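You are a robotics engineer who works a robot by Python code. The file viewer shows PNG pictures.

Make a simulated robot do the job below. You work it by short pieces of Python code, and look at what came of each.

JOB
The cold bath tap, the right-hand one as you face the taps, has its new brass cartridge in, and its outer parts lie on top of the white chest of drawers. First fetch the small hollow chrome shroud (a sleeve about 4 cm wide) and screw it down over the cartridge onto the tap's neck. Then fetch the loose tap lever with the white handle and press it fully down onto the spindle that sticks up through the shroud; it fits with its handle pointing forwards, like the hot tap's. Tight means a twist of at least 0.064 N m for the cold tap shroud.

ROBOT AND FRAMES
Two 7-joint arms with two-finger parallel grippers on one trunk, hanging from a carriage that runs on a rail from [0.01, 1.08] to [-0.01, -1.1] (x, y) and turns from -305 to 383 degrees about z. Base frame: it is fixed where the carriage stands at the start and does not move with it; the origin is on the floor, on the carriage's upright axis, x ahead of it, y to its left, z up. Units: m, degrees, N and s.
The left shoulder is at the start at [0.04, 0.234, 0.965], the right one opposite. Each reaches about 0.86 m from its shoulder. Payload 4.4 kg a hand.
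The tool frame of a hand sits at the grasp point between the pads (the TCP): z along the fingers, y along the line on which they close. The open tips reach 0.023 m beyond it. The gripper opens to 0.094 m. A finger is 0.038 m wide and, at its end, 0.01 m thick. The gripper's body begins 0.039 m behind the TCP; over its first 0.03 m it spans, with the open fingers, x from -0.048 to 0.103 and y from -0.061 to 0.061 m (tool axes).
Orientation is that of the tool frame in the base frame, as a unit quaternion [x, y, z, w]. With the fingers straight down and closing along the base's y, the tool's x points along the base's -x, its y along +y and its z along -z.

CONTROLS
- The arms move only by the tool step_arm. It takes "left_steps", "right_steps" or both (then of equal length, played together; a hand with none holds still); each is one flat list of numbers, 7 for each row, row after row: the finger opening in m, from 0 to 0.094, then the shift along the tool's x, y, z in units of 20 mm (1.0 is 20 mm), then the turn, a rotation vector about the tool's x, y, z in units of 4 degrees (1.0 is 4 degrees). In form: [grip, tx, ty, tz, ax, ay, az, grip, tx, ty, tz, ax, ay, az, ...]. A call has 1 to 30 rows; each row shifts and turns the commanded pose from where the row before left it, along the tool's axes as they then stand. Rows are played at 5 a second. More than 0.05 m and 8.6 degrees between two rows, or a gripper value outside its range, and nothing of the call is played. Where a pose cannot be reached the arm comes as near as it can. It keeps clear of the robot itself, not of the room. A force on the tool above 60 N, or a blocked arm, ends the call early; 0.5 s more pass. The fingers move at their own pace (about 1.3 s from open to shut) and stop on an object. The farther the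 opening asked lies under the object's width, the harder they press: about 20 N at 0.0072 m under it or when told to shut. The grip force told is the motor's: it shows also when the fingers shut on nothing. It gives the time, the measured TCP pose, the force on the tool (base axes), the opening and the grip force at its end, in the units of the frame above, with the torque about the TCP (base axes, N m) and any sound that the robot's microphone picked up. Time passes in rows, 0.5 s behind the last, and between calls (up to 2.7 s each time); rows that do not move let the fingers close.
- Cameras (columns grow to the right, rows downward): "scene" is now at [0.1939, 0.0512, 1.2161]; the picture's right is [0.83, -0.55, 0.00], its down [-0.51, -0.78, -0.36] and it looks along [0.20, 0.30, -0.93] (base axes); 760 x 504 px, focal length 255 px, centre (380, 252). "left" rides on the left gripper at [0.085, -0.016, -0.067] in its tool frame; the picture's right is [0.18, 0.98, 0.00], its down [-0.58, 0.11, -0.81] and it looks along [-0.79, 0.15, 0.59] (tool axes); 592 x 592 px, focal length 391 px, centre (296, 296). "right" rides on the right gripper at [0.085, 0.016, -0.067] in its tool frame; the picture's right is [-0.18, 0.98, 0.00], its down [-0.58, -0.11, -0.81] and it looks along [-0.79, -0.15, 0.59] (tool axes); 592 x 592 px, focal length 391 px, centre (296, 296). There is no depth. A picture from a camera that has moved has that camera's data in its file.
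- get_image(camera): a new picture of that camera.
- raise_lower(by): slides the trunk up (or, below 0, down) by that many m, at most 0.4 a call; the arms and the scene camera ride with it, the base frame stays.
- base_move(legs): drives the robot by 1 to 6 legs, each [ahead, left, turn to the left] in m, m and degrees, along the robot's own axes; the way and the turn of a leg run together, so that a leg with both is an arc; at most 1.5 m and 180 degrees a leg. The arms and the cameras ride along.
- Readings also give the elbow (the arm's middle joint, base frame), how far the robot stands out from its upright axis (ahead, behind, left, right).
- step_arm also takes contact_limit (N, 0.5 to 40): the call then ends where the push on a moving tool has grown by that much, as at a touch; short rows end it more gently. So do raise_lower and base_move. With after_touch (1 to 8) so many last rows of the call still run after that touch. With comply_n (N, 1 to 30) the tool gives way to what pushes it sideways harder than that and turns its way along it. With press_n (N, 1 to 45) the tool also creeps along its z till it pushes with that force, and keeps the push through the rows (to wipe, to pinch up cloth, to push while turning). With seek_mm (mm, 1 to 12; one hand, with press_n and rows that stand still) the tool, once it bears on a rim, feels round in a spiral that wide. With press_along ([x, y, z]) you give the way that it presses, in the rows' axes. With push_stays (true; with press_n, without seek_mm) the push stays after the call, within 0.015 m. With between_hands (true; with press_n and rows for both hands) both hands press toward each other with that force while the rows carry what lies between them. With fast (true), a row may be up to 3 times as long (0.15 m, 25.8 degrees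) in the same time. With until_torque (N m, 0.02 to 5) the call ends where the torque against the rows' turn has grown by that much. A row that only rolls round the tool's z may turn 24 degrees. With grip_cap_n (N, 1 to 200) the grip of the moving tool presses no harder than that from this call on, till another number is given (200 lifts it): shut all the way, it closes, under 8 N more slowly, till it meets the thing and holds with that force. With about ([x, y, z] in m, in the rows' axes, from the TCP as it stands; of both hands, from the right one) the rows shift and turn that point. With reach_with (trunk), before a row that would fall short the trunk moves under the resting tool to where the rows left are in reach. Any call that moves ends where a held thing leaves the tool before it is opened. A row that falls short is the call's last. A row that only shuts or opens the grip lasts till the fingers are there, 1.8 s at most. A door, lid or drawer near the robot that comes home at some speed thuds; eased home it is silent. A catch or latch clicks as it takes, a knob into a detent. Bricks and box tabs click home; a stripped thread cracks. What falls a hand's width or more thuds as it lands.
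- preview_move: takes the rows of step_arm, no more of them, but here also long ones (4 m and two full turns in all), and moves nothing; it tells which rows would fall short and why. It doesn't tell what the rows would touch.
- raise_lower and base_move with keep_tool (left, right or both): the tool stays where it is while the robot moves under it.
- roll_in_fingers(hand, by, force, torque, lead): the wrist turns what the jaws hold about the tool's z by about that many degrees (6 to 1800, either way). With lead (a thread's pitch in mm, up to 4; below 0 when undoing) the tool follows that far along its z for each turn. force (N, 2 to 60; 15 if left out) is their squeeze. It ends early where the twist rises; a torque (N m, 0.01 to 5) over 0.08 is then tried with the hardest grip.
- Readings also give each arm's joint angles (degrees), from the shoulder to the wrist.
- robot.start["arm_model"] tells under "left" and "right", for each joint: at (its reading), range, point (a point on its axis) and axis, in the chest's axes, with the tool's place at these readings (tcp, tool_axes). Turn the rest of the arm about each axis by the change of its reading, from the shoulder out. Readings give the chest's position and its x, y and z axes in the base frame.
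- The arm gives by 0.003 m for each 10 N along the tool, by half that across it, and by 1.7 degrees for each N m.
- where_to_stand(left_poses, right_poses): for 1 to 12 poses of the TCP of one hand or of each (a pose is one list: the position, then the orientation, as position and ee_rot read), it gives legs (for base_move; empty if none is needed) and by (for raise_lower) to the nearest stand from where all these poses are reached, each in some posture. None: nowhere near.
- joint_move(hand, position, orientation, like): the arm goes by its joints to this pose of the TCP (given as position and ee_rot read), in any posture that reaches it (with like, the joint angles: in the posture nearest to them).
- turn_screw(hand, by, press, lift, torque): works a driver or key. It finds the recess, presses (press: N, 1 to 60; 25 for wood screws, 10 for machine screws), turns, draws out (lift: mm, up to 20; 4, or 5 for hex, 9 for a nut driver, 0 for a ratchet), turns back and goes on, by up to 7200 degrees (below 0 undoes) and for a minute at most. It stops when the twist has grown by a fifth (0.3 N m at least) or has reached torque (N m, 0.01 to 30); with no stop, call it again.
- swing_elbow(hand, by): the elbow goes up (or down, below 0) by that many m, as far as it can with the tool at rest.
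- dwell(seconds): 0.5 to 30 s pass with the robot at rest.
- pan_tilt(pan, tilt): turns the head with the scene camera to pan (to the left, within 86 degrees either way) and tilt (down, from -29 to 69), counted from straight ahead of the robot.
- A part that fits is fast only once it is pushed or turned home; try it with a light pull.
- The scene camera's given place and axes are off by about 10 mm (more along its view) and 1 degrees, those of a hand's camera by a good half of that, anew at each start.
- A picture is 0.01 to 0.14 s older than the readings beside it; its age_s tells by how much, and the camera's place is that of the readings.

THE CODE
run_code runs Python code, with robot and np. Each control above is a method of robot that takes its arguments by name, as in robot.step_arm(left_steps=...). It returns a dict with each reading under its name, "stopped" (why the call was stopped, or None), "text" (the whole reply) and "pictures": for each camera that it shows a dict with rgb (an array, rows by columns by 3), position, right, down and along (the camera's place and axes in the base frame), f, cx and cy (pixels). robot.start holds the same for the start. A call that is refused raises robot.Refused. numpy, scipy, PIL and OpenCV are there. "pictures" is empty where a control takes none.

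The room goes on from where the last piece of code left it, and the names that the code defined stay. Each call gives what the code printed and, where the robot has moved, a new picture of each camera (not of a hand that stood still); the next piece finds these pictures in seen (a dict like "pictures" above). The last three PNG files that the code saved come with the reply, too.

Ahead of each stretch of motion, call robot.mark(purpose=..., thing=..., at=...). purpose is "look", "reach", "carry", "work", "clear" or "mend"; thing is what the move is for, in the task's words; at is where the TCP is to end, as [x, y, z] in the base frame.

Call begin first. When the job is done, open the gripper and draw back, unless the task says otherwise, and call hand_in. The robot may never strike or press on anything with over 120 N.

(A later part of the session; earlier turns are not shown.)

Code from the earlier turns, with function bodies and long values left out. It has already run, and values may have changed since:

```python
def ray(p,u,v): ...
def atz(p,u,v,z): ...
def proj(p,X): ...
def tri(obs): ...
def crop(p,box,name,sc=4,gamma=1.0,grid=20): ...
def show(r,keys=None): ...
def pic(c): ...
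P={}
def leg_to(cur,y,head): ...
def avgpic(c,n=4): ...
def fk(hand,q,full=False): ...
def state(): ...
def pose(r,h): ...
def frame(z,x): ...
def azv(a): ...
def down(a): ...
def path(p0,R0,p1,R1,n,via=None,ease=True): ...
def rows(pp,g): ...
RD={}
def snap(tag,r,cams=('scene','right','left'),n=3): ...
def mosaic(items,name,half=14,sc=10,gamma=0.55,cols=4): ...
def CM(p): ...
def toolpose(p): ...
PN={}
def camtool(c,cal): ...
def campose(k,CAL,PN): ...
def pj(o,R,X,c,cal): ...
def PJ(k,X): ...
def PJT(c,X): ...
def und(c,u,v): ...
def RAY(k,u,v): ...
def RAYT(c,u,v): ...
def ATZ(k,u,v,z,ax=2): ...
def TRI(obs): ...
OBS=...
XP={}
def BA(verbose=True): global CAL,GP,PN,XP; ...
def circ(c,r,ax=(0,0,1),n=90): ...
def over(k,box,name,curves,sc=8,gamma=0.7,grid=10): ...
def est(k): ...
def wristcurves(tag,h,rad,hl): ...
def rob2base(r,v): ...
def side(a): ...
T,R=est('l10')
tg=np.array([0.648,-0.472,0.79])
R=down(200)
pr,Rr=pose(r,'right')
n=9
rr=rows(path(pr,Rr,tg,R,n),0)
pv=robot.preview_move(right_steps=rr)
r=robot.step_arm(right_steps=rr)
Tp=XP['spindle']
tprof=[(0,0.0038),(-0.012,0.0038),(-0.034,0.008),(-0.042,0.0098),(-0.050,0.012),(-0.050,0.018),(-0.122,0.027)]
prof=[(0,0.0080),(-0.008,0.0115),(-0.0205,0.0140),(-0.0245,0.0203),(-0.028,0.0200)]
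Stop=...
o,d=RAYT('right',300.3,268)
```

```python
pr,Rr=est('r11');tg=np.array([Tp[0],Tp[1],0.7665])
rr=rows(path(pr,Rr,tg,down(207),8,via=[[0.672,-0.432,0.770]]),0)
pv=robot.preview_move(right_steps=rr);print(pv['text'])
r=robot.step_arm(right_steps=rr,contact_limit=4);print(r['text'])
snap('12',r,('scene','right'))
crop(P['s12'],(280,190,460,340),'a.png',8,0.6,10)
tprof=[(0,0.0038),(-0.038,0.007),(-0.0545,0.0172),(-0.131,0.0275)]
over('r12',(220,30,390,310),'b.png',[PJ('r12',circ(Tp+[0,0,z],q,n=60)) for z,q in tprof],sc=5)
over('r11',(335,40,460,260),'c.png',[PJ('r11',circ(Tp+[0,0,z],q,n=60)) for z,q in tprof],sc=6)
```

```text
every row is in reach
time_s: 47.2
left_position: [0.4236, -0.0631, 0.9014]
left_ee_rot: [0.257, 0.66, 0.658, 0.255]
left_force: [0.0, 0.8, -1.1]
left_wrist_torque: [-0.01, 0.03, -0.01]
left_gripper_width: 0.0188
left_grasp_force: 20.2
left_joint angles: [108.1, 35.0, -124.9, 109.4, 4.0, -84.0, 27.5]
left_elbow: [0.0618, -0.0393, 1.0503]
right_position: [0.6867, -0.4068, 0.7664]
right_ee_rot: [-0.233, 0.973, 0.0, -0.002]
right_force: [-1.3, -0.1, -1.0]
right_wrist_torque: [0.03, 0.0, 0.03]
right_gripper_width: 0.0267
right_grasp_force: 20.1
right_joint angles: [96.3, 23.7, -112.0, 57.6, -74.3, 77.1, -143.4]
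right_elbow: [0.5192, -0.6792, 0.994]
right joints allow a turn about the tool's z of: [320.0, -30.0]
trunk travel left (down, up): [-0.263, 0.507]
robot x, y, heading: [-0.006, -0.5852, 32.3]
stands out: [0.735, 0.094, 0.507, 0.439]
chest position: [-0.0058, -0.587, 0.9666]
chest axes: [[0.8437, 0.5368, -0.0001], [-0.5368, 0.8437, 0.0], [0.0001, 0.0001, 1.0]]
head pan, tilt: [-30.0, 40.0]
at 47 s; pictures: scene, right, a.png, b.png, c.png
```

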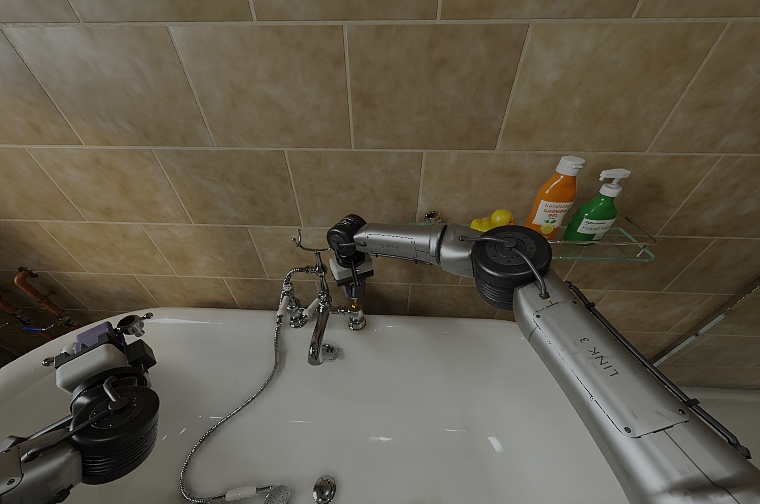

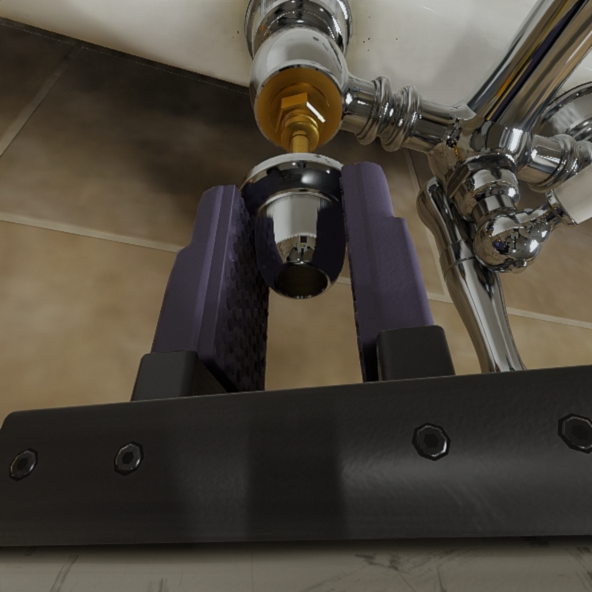

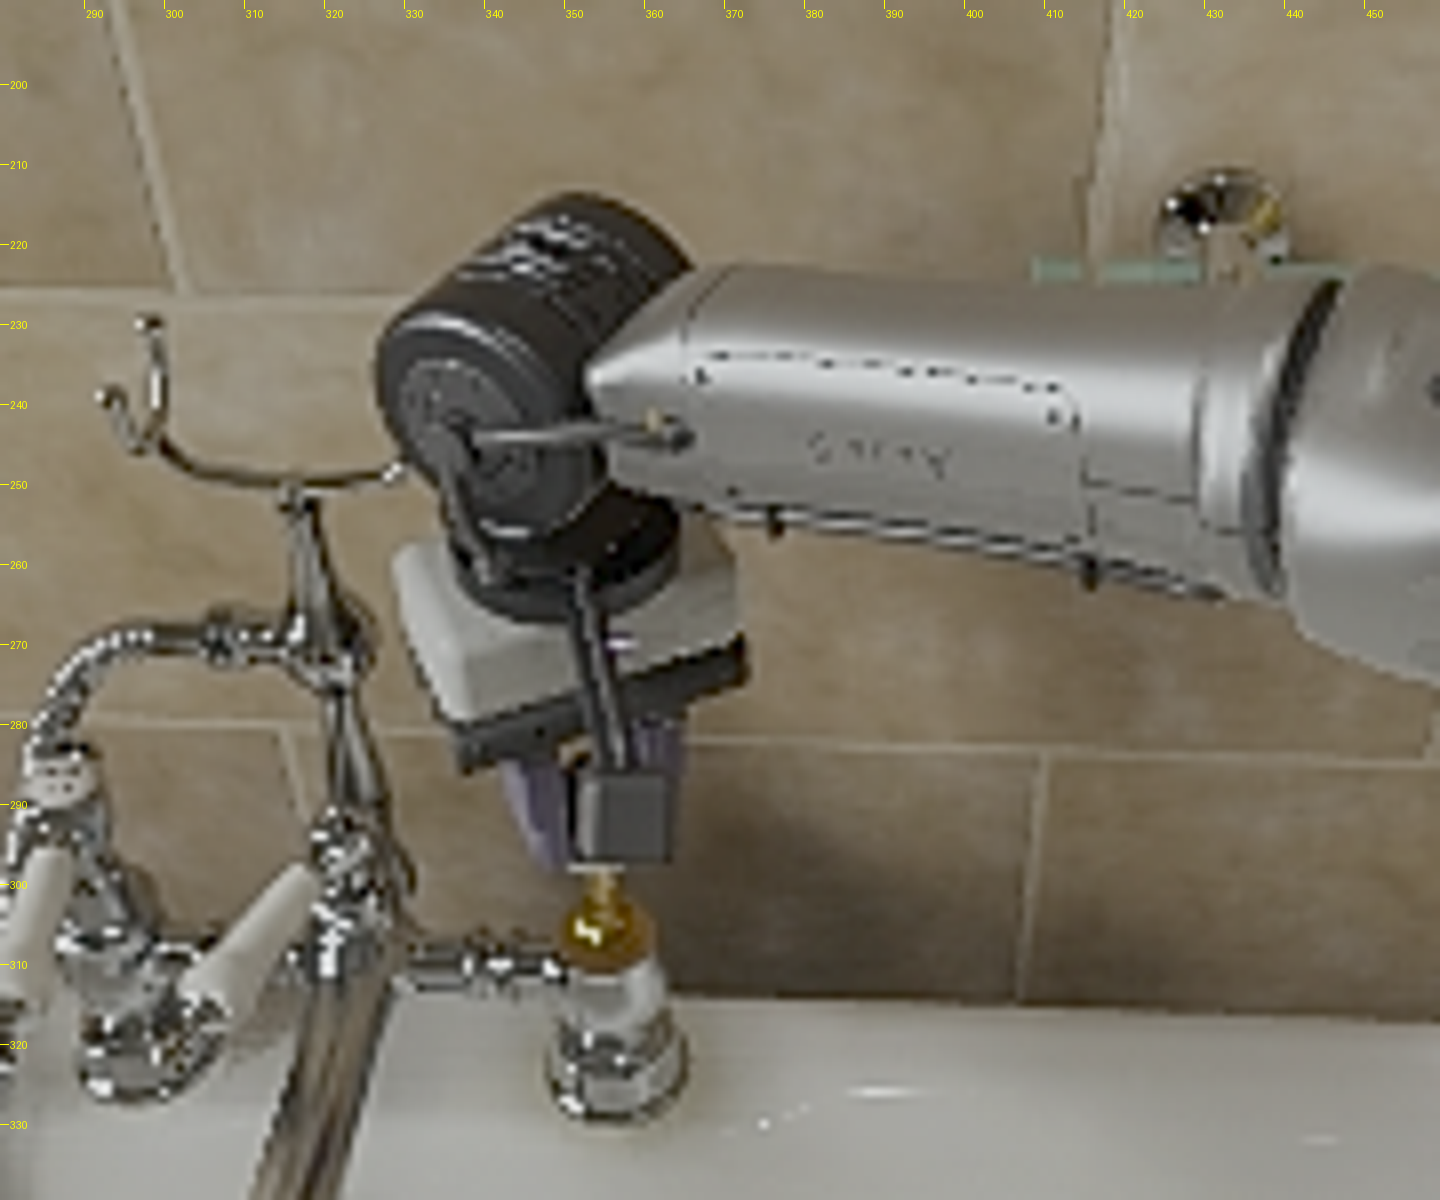

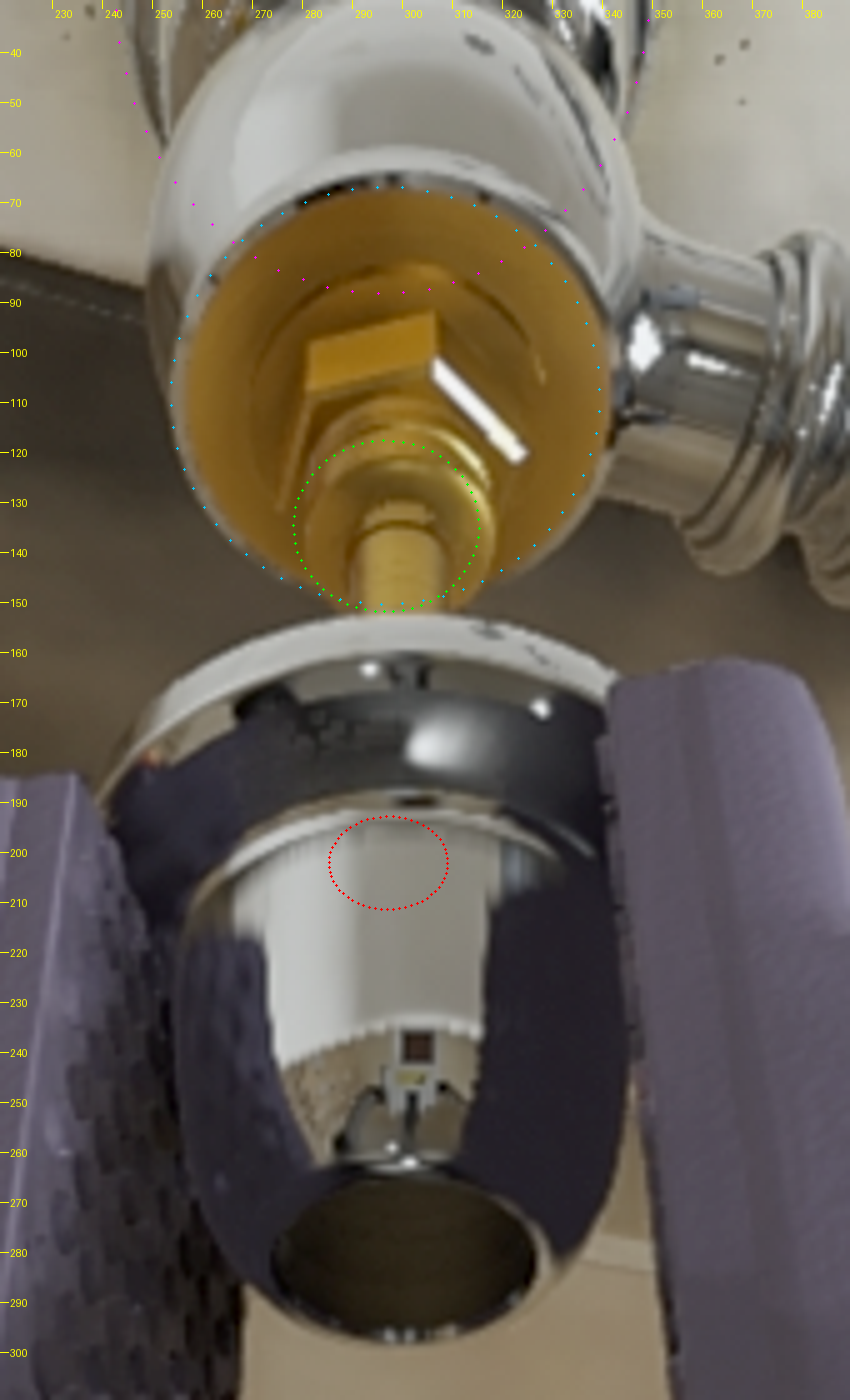

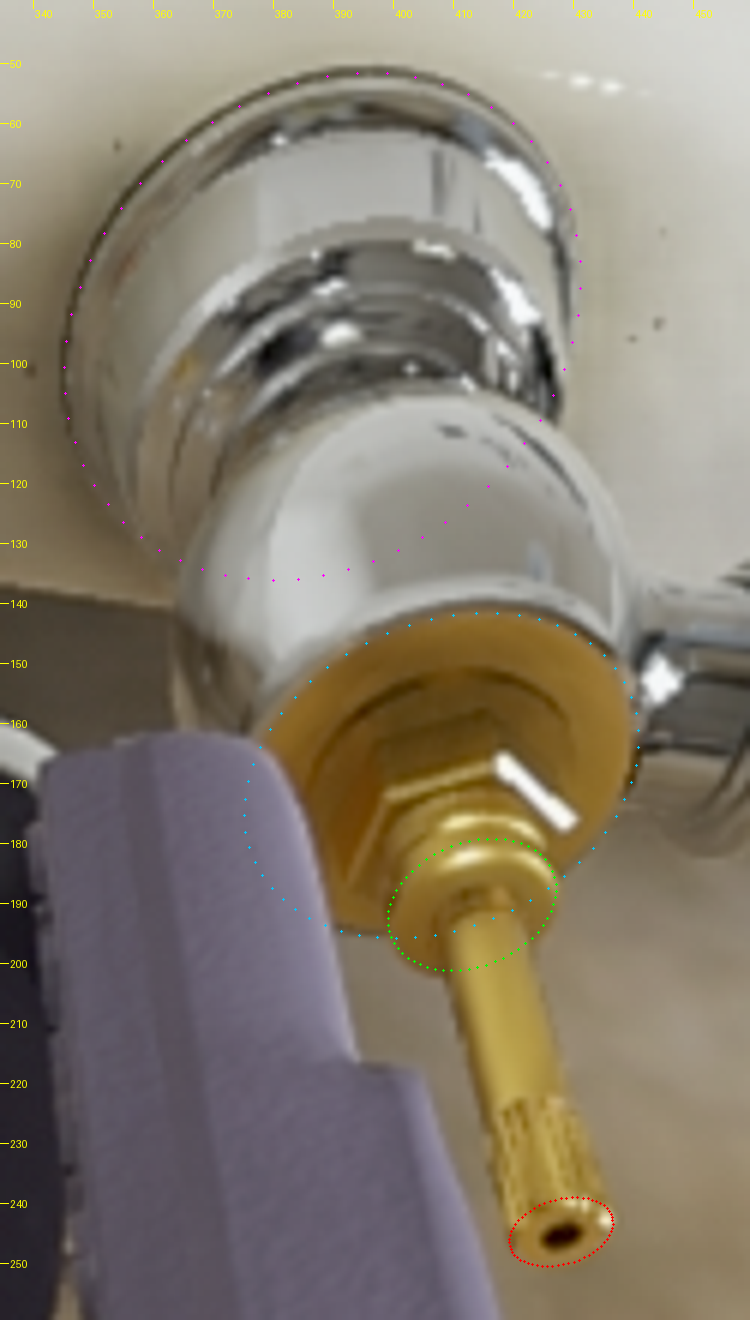

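```python
Fc=Tp+[0,0,-0.0545]
OBS['flange']=[('r12',*(PJ('r12',Fc)+[1.9,0]),.5),('r11',*(PJ('r11',Fc)+[-.2,-.3]),.5),('r0',221.5,72,.8)]
for i,(a,b) in enumerate(zip([(306.5,102.5),(281,108),(323.5,121.5)],[(417.7,166.5),(398.5,171.5),(429.7,177)])):OBS['chex%d'%i]=[('r12',*a,.7),('r11',*b,.7)]
OBS['speck'].append(('r12',368.3,38.3,.5))
OBS['t2']=[o for o in OBS['t2'] if o[0]!='r0']
BA(False)
T,R=est('r12');print(T,PN['r12'])
for n_ in('spindle','flange'):print(n_,XP[n_],R.inv().apply(XP[n_]-T))
AX=(XP['spindle']+XP['flange'])[:2]/2
pp=[(T,R)]+[(np.array([*AX,z]),down(207)) for z in np.linspace(0.762,0.712,11)]
robot.mark(purpose="carry",thing="chrome shroud",at=[float(AX[0]),float(AX[1]),0.707])
r=robot.step_arm(right_steps=rows(pp,0),contact_limit=3.5);print(r['text'])
snap('13',r,('scene','right'))
crop(P['s13'],(280,190,460,340),'a.png',8,0.6,10)
Tp=XP['spindle']
over('r13',(200,80,400,380),'b.png',[PJ('r13',circ(Tp+[0,0,z],q,n=60)) for z,q in tprof]+[PJT('right',[[0,0,z] for z in np.arange(-0.03,0.08,0.005)])],sc=5)
```

```text
[ 0.6873327  -0.40708535  0.76599949] [ 0.00013078 -0.00037036 -0.00013863  0.00047323 -0.00013116  0.00010007]
spindle [ 0.68863258 -0.40678919  0.73091174] [-0.0014165  -0.0003072   0.03508314]
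flange [ 0.68866278 -0.40678921  0.67603005] [-0.0016365  -0.00029364  0.0899644 ]
time_s: 50.2
left_position: [0.4236, -0.063, 0.9013]
left_ee_rot: [0.257, 0.66, 0.658, 0.255]
left_force: [0.8, 0.4, -1.0]
left_wrist_torque: [-0.03, 0.03, -0.02]
left_gripper_width: 0.0188
left_grasp_force: 20.1
left_joint angles: [108.1, 35.0, -124.9, 109.4, 4.0, -84.0, 27.5]
left_elbow: [0.0618, -0.0393, 1.0503]
right_position: [0.6919, -0.4063, 0.7143]
right_ee_rot: [-0.233, 0.973, 0.0, -0.002]
right_force: [0.2, 0.2, 0.6]
right_wrist_torque: [-0.01, -0.03, 0.05]
right_gripper_width: 0.0263
right_grasp_force: 20.7
right_joint angles: [91.4, 22.2, -112.1, 54.2, -75.8, 73.6, -144.8]
right_elbow: [0.518, -0.6706, 0.9621]
right joints allow a turn about the tool's z of: [320.0, -20.0]
trunk travel left (down, up): [-0.262, 0.508]
robot x, y, heading: [-0.006, -0.5852, 32.3]
stands out: [0.738, 0.094, 0.507, 0.43]
chest position: [-0.0057, -0.587, 0.9665]
chest axes: [[0.8437, 0.5369, -0.0001], [-0.5369, 0.8437, 0.0], [0.0001, 0.0001, 1.0]]
head pan, tilt: [-30.0, 40.0]
stopped in row 11 (right hand): the force on the tool changed by as much as was asked; the commanded pose now lies on the row's line, as far along as the tool got
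at 50 s; pictures: scene, right, a.png, b.png
```

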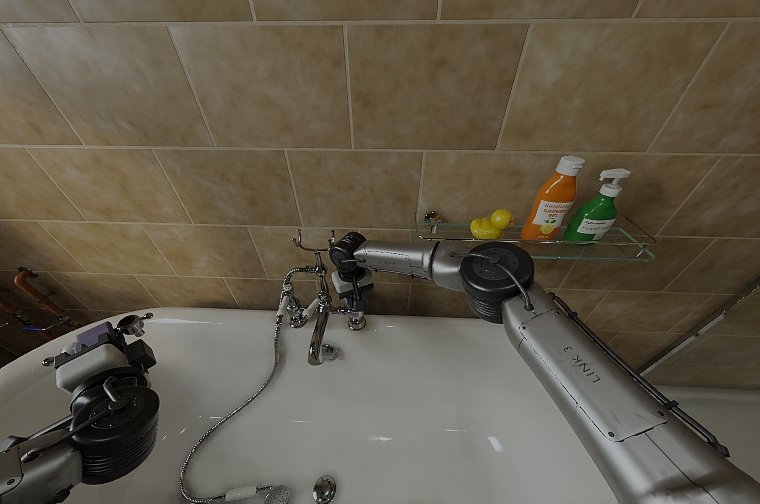

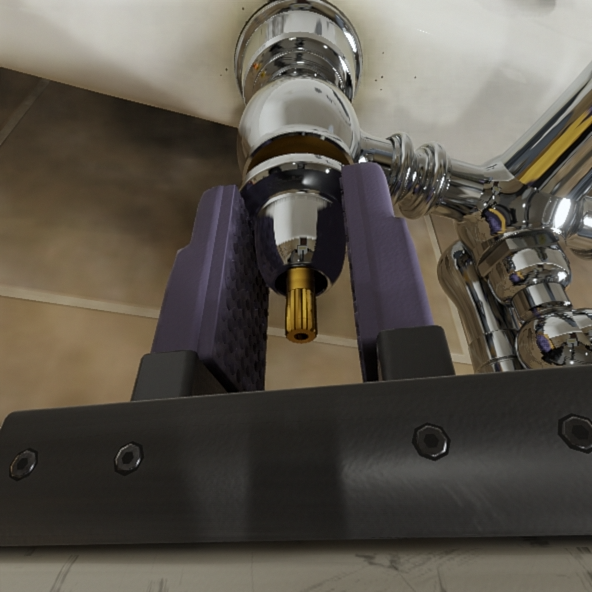

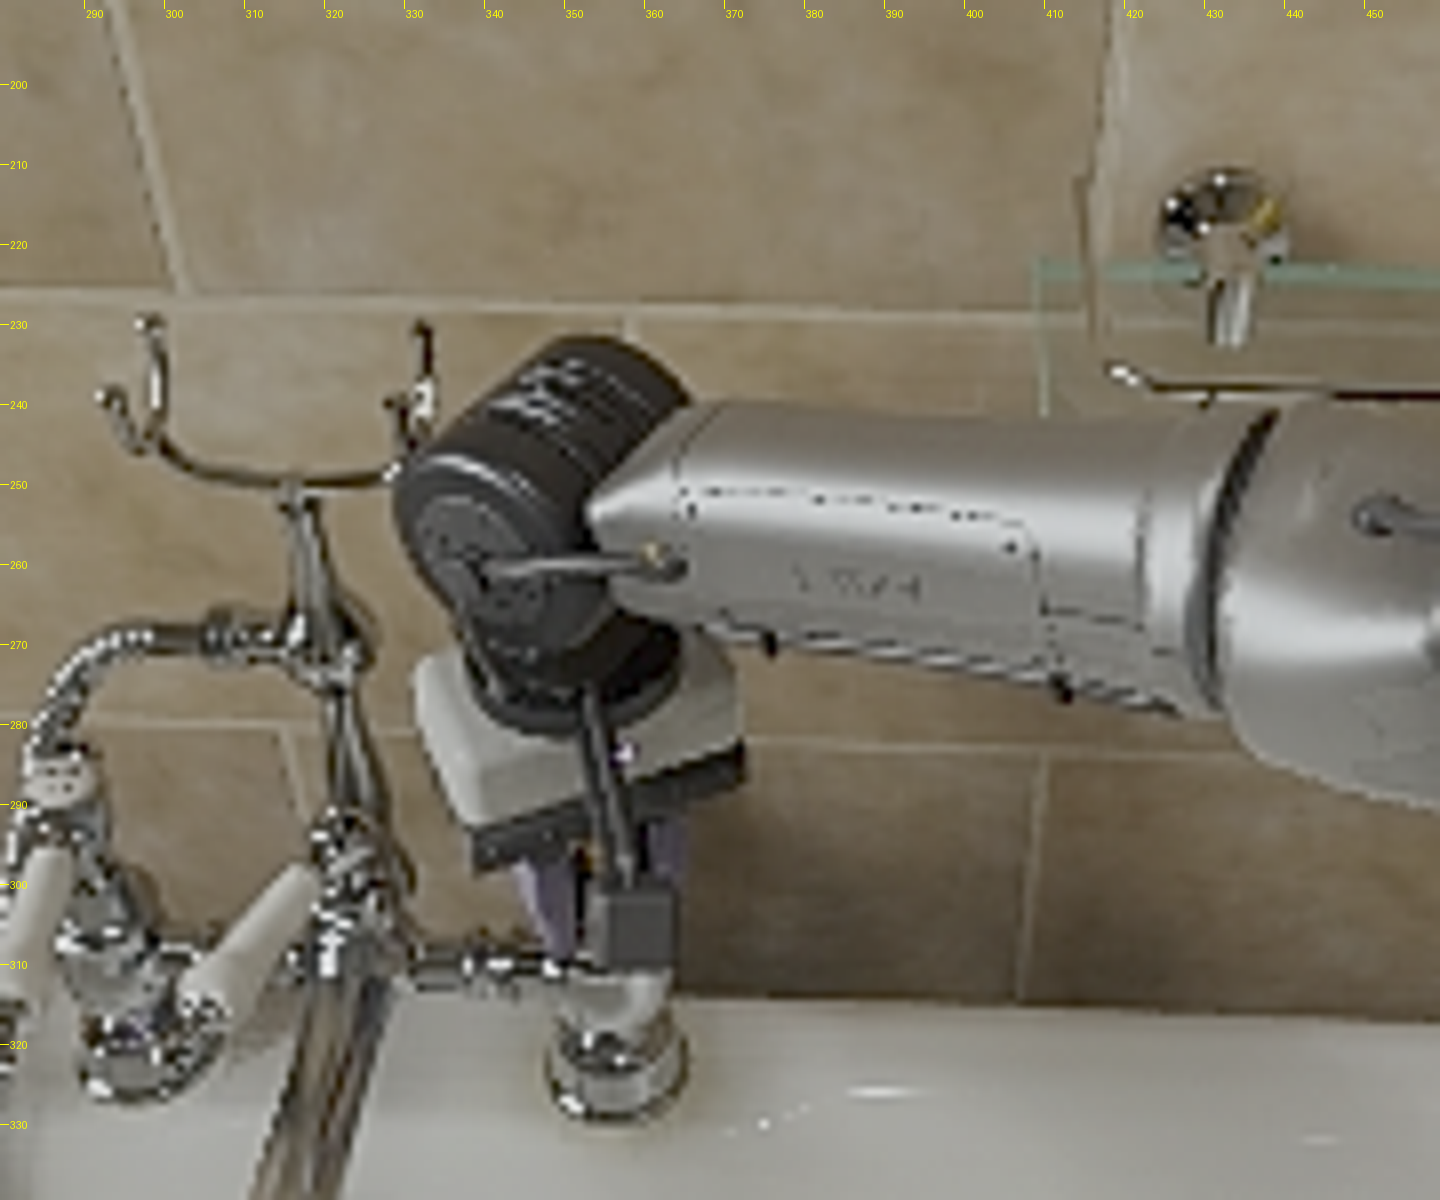

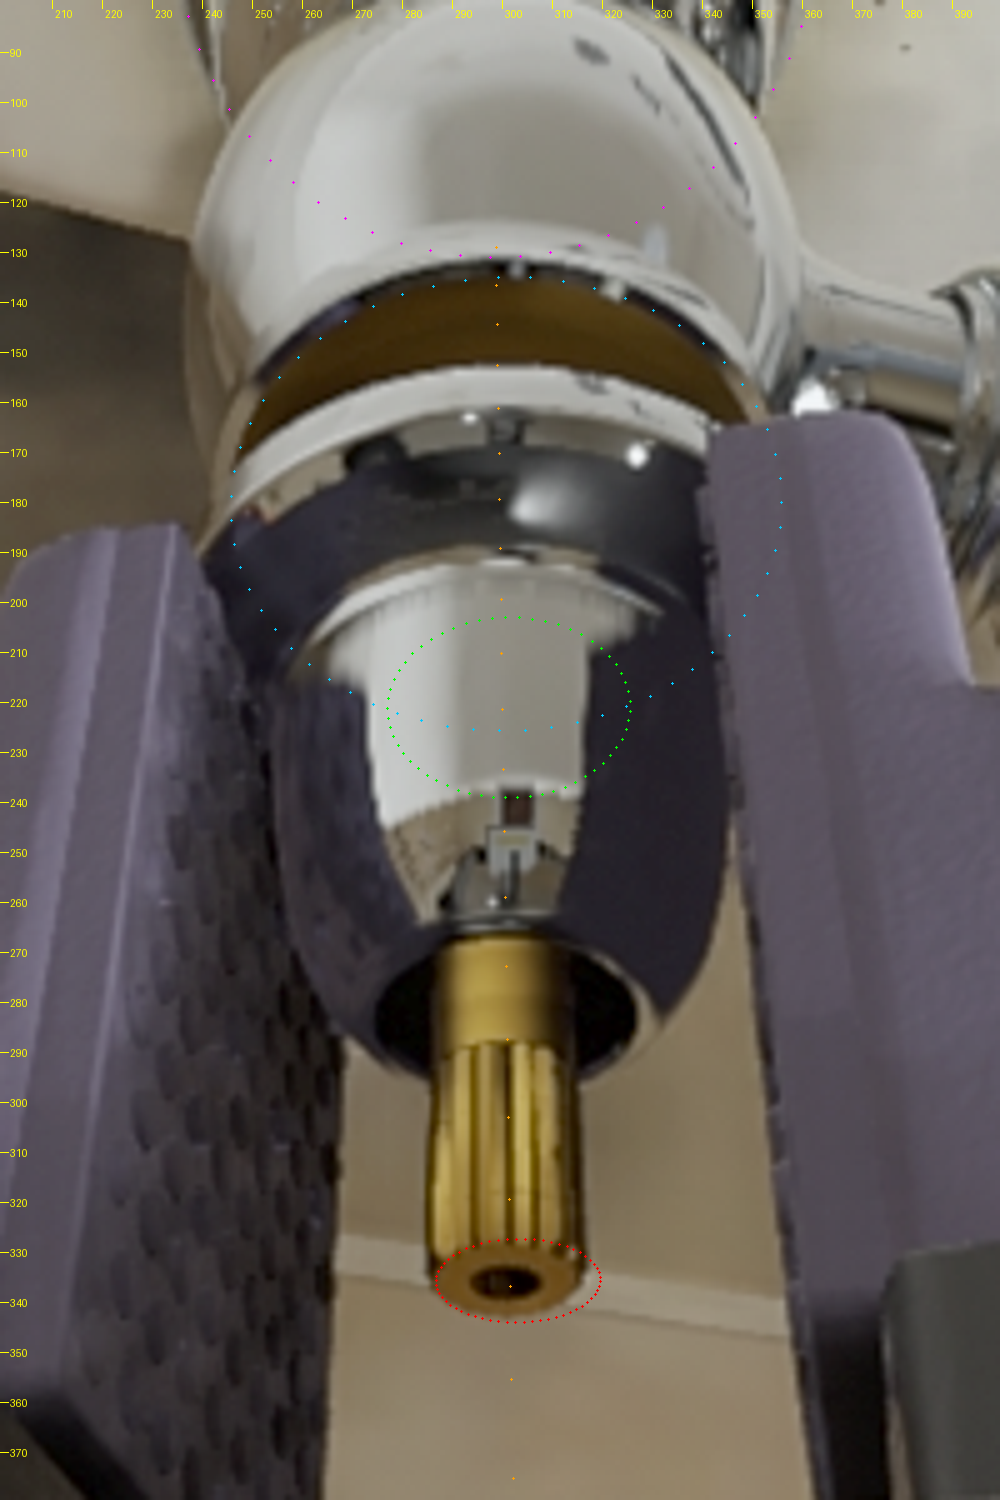

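```python
OBS['spindle'].append(('r13',300.6,335.8,.5));OBS['speck'].append(('r13',381.5,76.5,1))
OBS['t1'].append(('r13',0,0,1));OBS['t1'].pop()
OBS['flange'].append(('r13',*(PJ('r13',XP['flange'])+[-1.3,0.3]),1))
OBS['t2'].append(('r13',467,361,1.5))
BA(False)
T,R=est('r13');print(T,PN['r13'],R.apply([0,0,1]))
for n_ in('spindle','flange','chex0'):print(n_,XP[n_],R.inv().apply(XP[n_]-T))
print(PJ('r13',XP['speck']),PJ('r13',XP['t2']))
def fkbase(r,h):
    Tf,Rf=fk(h,r[h+'_joint angles']);Rc=np.array(r['chest axes']).T;return np.array(r['chest position'])+Rc@Tf
for t in('10','11','12','13'):print(t,RD[t]['right_position'],np.round(fkbase(RD[t],'right'),4),np.round(est('r'+t)[0],4))
a=P['r12']['rgb'][140:310,220:380];b=P['r13']['rgb'][140:310,220:380]
crop(np.hstack([a,b]),(0,0,320,170),'a.png',5,0.6,10)
```

```text
[ 0.69179533 -0.40581844  0.7141398 ] [-0.00025281  0.00031292  0.00003988 -0.00012711  0.00043902 -0.00013438] [-0.00368613 -0.00140801 -0.99999221]
spindle [ 0.68888291 -0.40692787  0.73071409] [ 0.00316444  0.0003334  -0.01656187]
flange [ 0.689074   -0.40678687  0.67557314] [0.00271385 0.00035021 0.03857776]
chex0 [ 0.68023866 -0.4063482   0.68414521] [0.01043067 0.00473819 0.03003771]
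[382.02719448  76.2057473 ] [466.9377646  359.96593077]
10 [0.5548, -0.4411, 0.897] [ 0.5559 -0.4406  0.8993] [ 0.5558 -0.4413  0.8975]
11 [0.6505, -0.474, 0.7926] [ 0.6494 -0.4722  0.7936] [ 0.6497 -0.4732  0.7919]
12 [0.6867, -0.4068, 0.7664] [ 0.6879 -0.4063  0.7665] [ 0.6875 -0.4072  0.766 ]
13 [0.6919, -0.4063, 0.7143] [ 0.6905 -0.4044  0.7161] [ 0.6918 -0.4058  0.7141]
at 50 s; pictures: a.png
```

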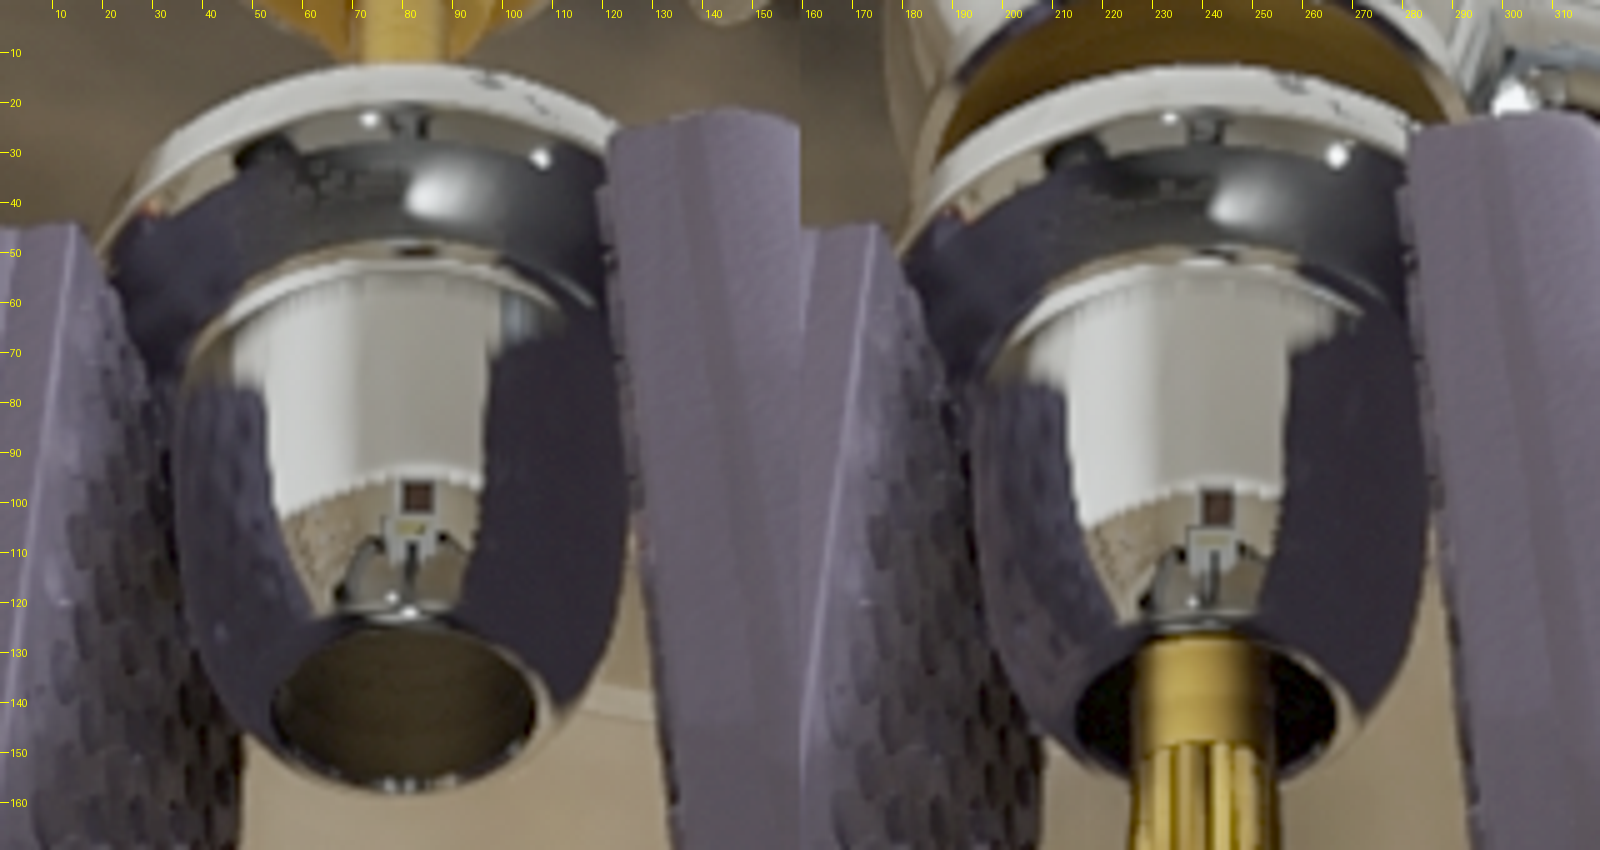

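```python
rr=[0,0.08,0.01,-0.02,0,0,0, 0,0.055,0.005,0.02,0,0,0]+[0,0,0,0.075,0,0,0]*7
r=robot.step_arm(right_steps=rr,contact_limit=3.5);print(r['text'])
snap('14',r,('right',))
over('r14',(200,80,400,380),'b.png',[PJ('r14',circ(XP['spindle']+[0,0,z],q,n=60)) for z,q in tprof]+[PJT('right',[[0,0,z] for z in np.arange(-0.03,0.08,0.005)])],sc=5)
print(fkbase(r,'right'))
```

```text
time_s: 51.3
left_position: [0.4237, -0.063, 0.9014]
left_ee_rot: [0.256, 0.66, 0.659, 0.255]
left_force: [0.6, 0.5, -1.3]
left_wrist_torque: [-0.04, 0.04, 0.0]
left_gripper_width: 0.0188
left_grasp_force: 19.8
left_joint angles: [108.1, 35.0, -124.9, 109.4, 4.0, -84.0, 27.5]
left_elbow: [0.0618, -0.0393, 1.0503]
right_position: [0.689, -0.4081, 0.7153]
right_ee_rot: [-0.233, 0.973, 0.0, -0.002]
right_force: [1.2, 0.2, -0.9]
right_wrist_torque: [-0.04, 0.0, 0.02]
right_gripper_width: 0.0263
right_grasp_force: 19.9
right_joint angles: [91.6, 22.8, -112.2, 55.6, -76.1, 73.4, -143.9]
right_elbow: [0.5177, -0.6718, 0.9638]
right joints allow a turn about the tool's z of: [320.0, -20.0]
trunk travel left (down, up): [-0.262, 0.508]
robot x, y, heading: [-0.006, -0.5852, 32.3]
stands out: [0.735, 0.094, 0.507, 0.434]
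chest position: [-0.0057, -0.587, 0.9665]
chest axes: [[0.8437, 0.5368, -0.0001], [-0.5368, 0.8437, -0.0001], [0.0, 0.0001, 1.0]]
head pan, tilt: [-30.0, 40.0]
stopped in row 3 (right hand): the force on the tool changed by as much as was asked; the commanded pose now lies on the row's line, as far along as the tool got
[ 0.68782808 -0.40646382  0.71581526]
at 51 s; pictures: scene, right, b.png
```

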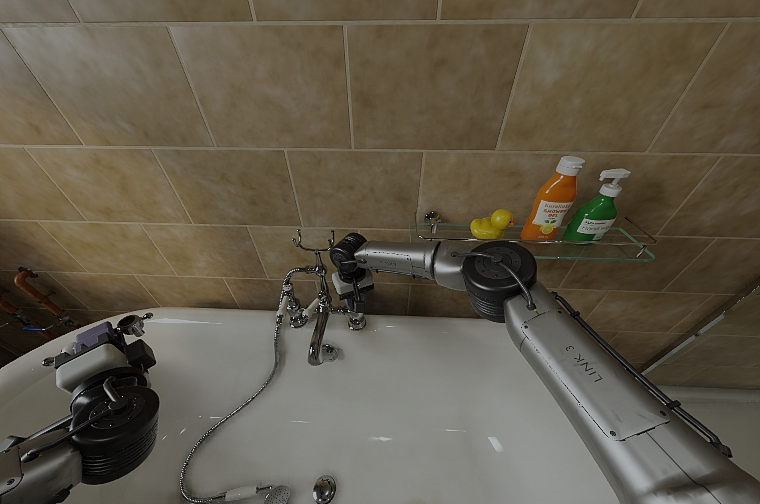

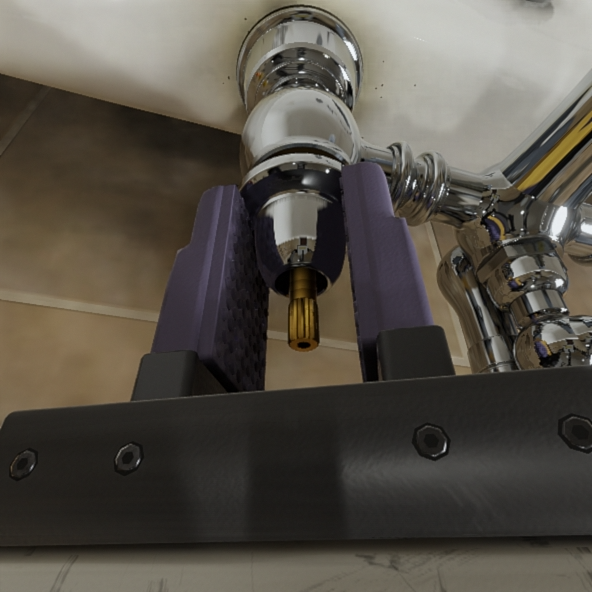

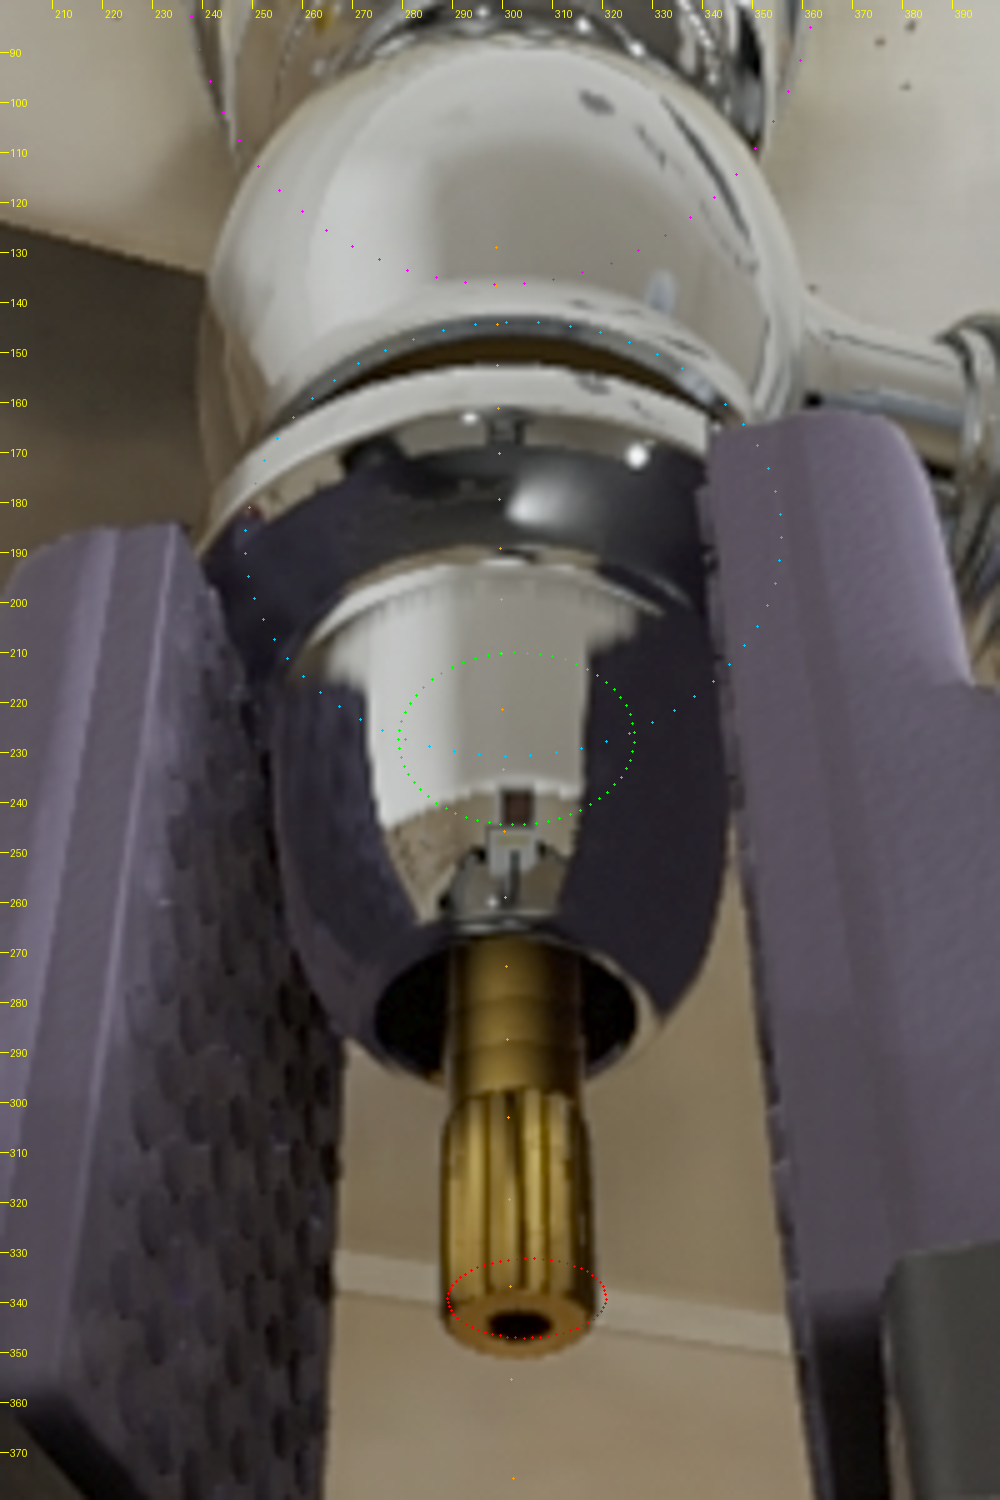

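```python
OBS['spindle'].append(('r14',303.5,344.3,.5));OBS['speck'].append(('r14',381.7,85,.7))
OBS['bodyspeck']=[('r14',318.7,99.7,.7),('r13',317.7,89.5,.7),('r12',315.5,38.3,.7),('r11',410,111.5,.7)]
BA(False)
T,R=est('r14');print(T,PN['r14'],R.apply([0,0,1]))
for n_ in('spindle','flange','chex0'):print(n_,XP[n_],R.inv().apply(XP[n_]-T))
H=XP['hotcap'];print(H)
over('r10',(415,200,500,300),'a.png',[PJ('r10',circ([H[0],H[1],0.704+z],q,n=50)) for z,q in prof],sc=12)
over('s0',(610,305,715,355),'b.png',[PJ('s0',circ([H[0],H[1],0.704+z],q,n=50)) for z,q in prof],sc=12)
```

```text
[ 0.68859543 -0.40750848  0.71431514] [-0.00052016  0.00017589 -0.00063902 -0.00047196 -0.00010562  0.00006538] [-0.00363959 -0.00107787 -0.9999928 ]
spindle [ 0.68894692 -0.40697502  0.73109123] [-0.00049253  0.00032768 -0.01677782]
flange [ 0.68920793 -0.40690074  0.67597787] [-0.00096457  0.00023756  0.03833411]
chex0 [ 0.68026481 -0.40654297  0.68480327] [0.00687725 0.00461717 0.02954093]
[ 0.68983059 -0.22704355  0.74615155]
at 51 s; pictures: a.png, b.png
```

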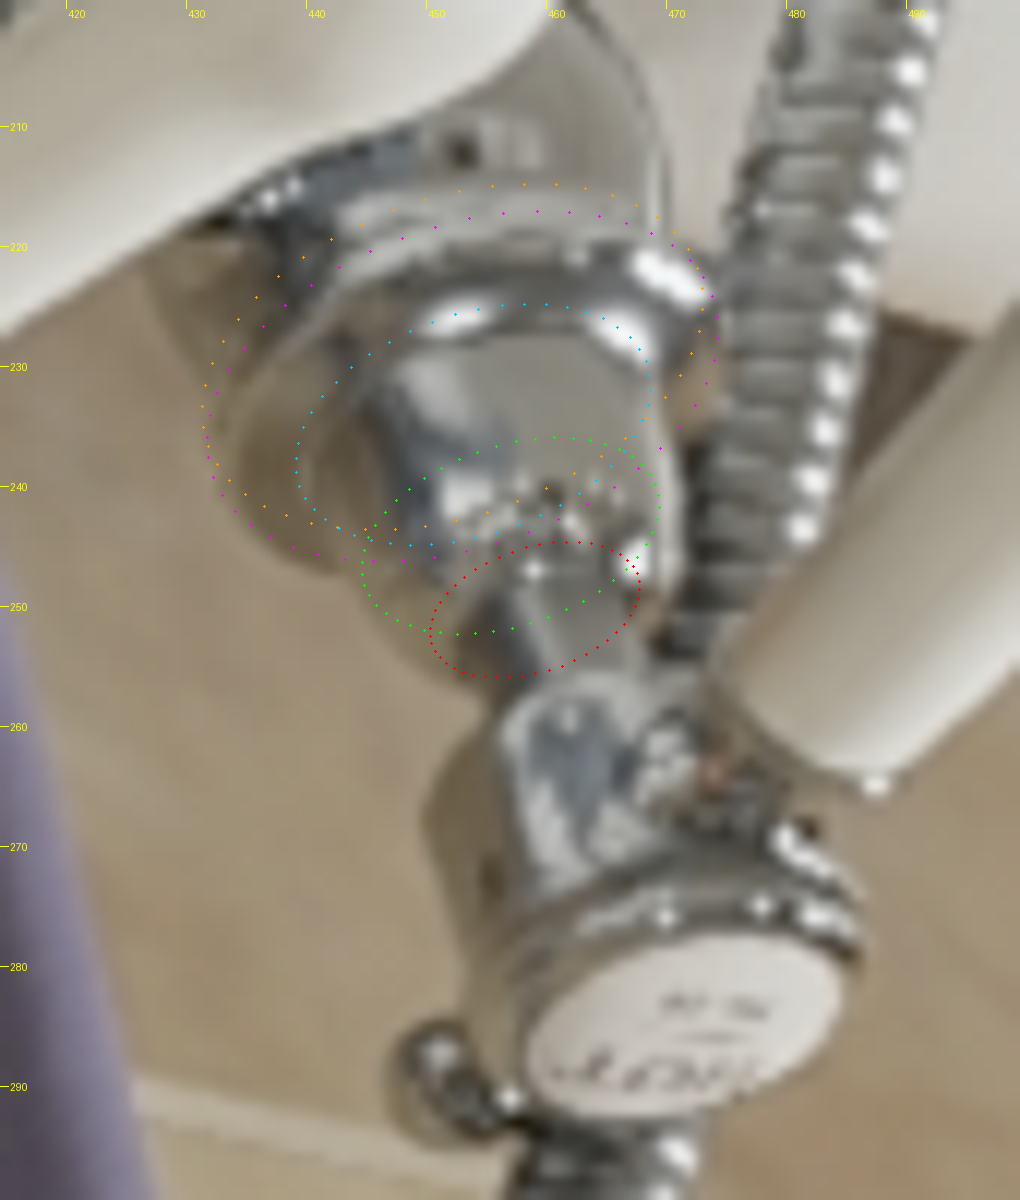

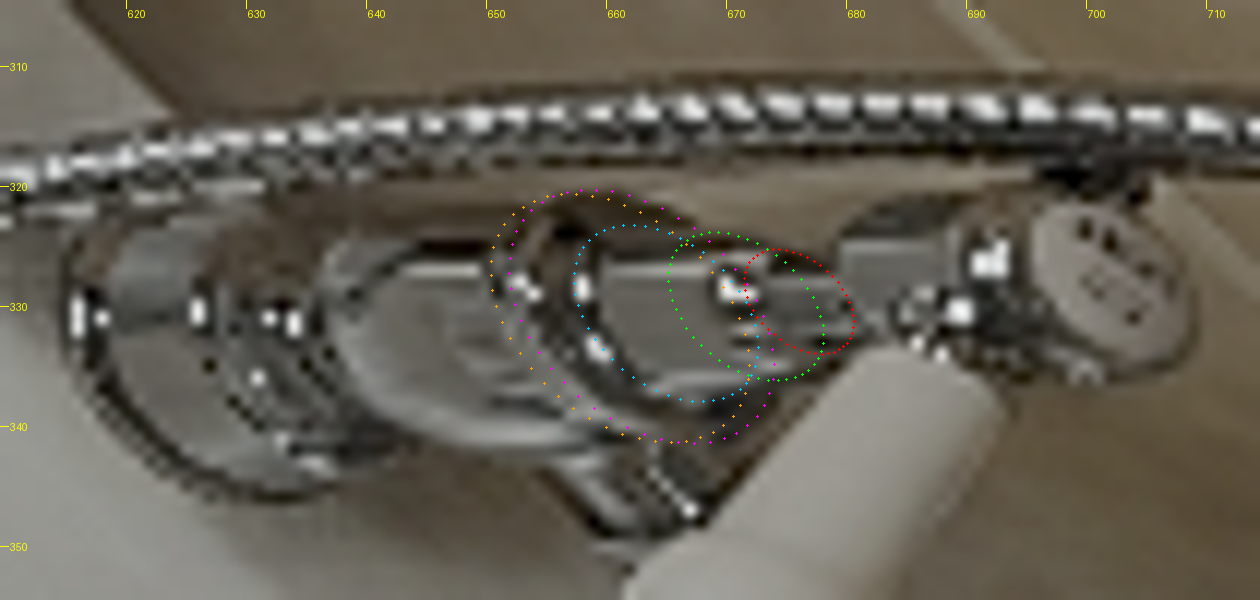

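```python
robot.mark(purpose="work",thing="chrome shroud",at=[0.689,-0.407,0.708])
rr=[0,-0.02,0.012,0,0,0,0]+[0,0,0,0,0,0,0]+[0,0,0,0,0,0,2.5]+[0,0,0,0,0,0,3.5]*5
r=robot.step_arm(right_steps=rr,press_n=4,until_torque=0.12)
def brief(r,h='right'):
    print('\n'.join(l for l in r['text'].split('\n') if not l.startswith(('left' if h=='right' else 'right','trunk','robot x','stands','chest','head'))))
brief(r);print(fkbase(r,'right'))
snap('15',r,('right','scene'))
over('r15',(200,80,400,380),'b.png',[PJ('r15',circ(XP['spindle']+[0,0,z],q,n=60)) for z,q in tprof]+[PJT('right',[[0,0,z] for z in np.arange(-0.03,0.08,0.005)])],sc=5)
crop(P['s15'],(280,210,420,340),'a.png',9,0.6,10)
```

```text
time_s: 53.4
right_position: [0.689, -0.4059, 0.7105]
right_ee_rot: [0.446, 0.895, 0.0, 0.001]
right_force: [0.6, -0.8, 3.8]
right_wrist_torque: [-0.01, 0.03, -0.01]
right_gripper_width: 0.0263
right_grasp_force: 20.3
right_joint angles: [92.4, 22.3, -115.0, 55.6, -74.0, 71.7, -64.2]
right_elbow: [0.5205, -0.6702, 0.9642]
right joints allow a turn about the tool's z of: [240.0, -100.0]
[ 0.68826646 -0.4062319   0.71249271]
at 53 s; pictures: scene, right, b.png, a.png
```

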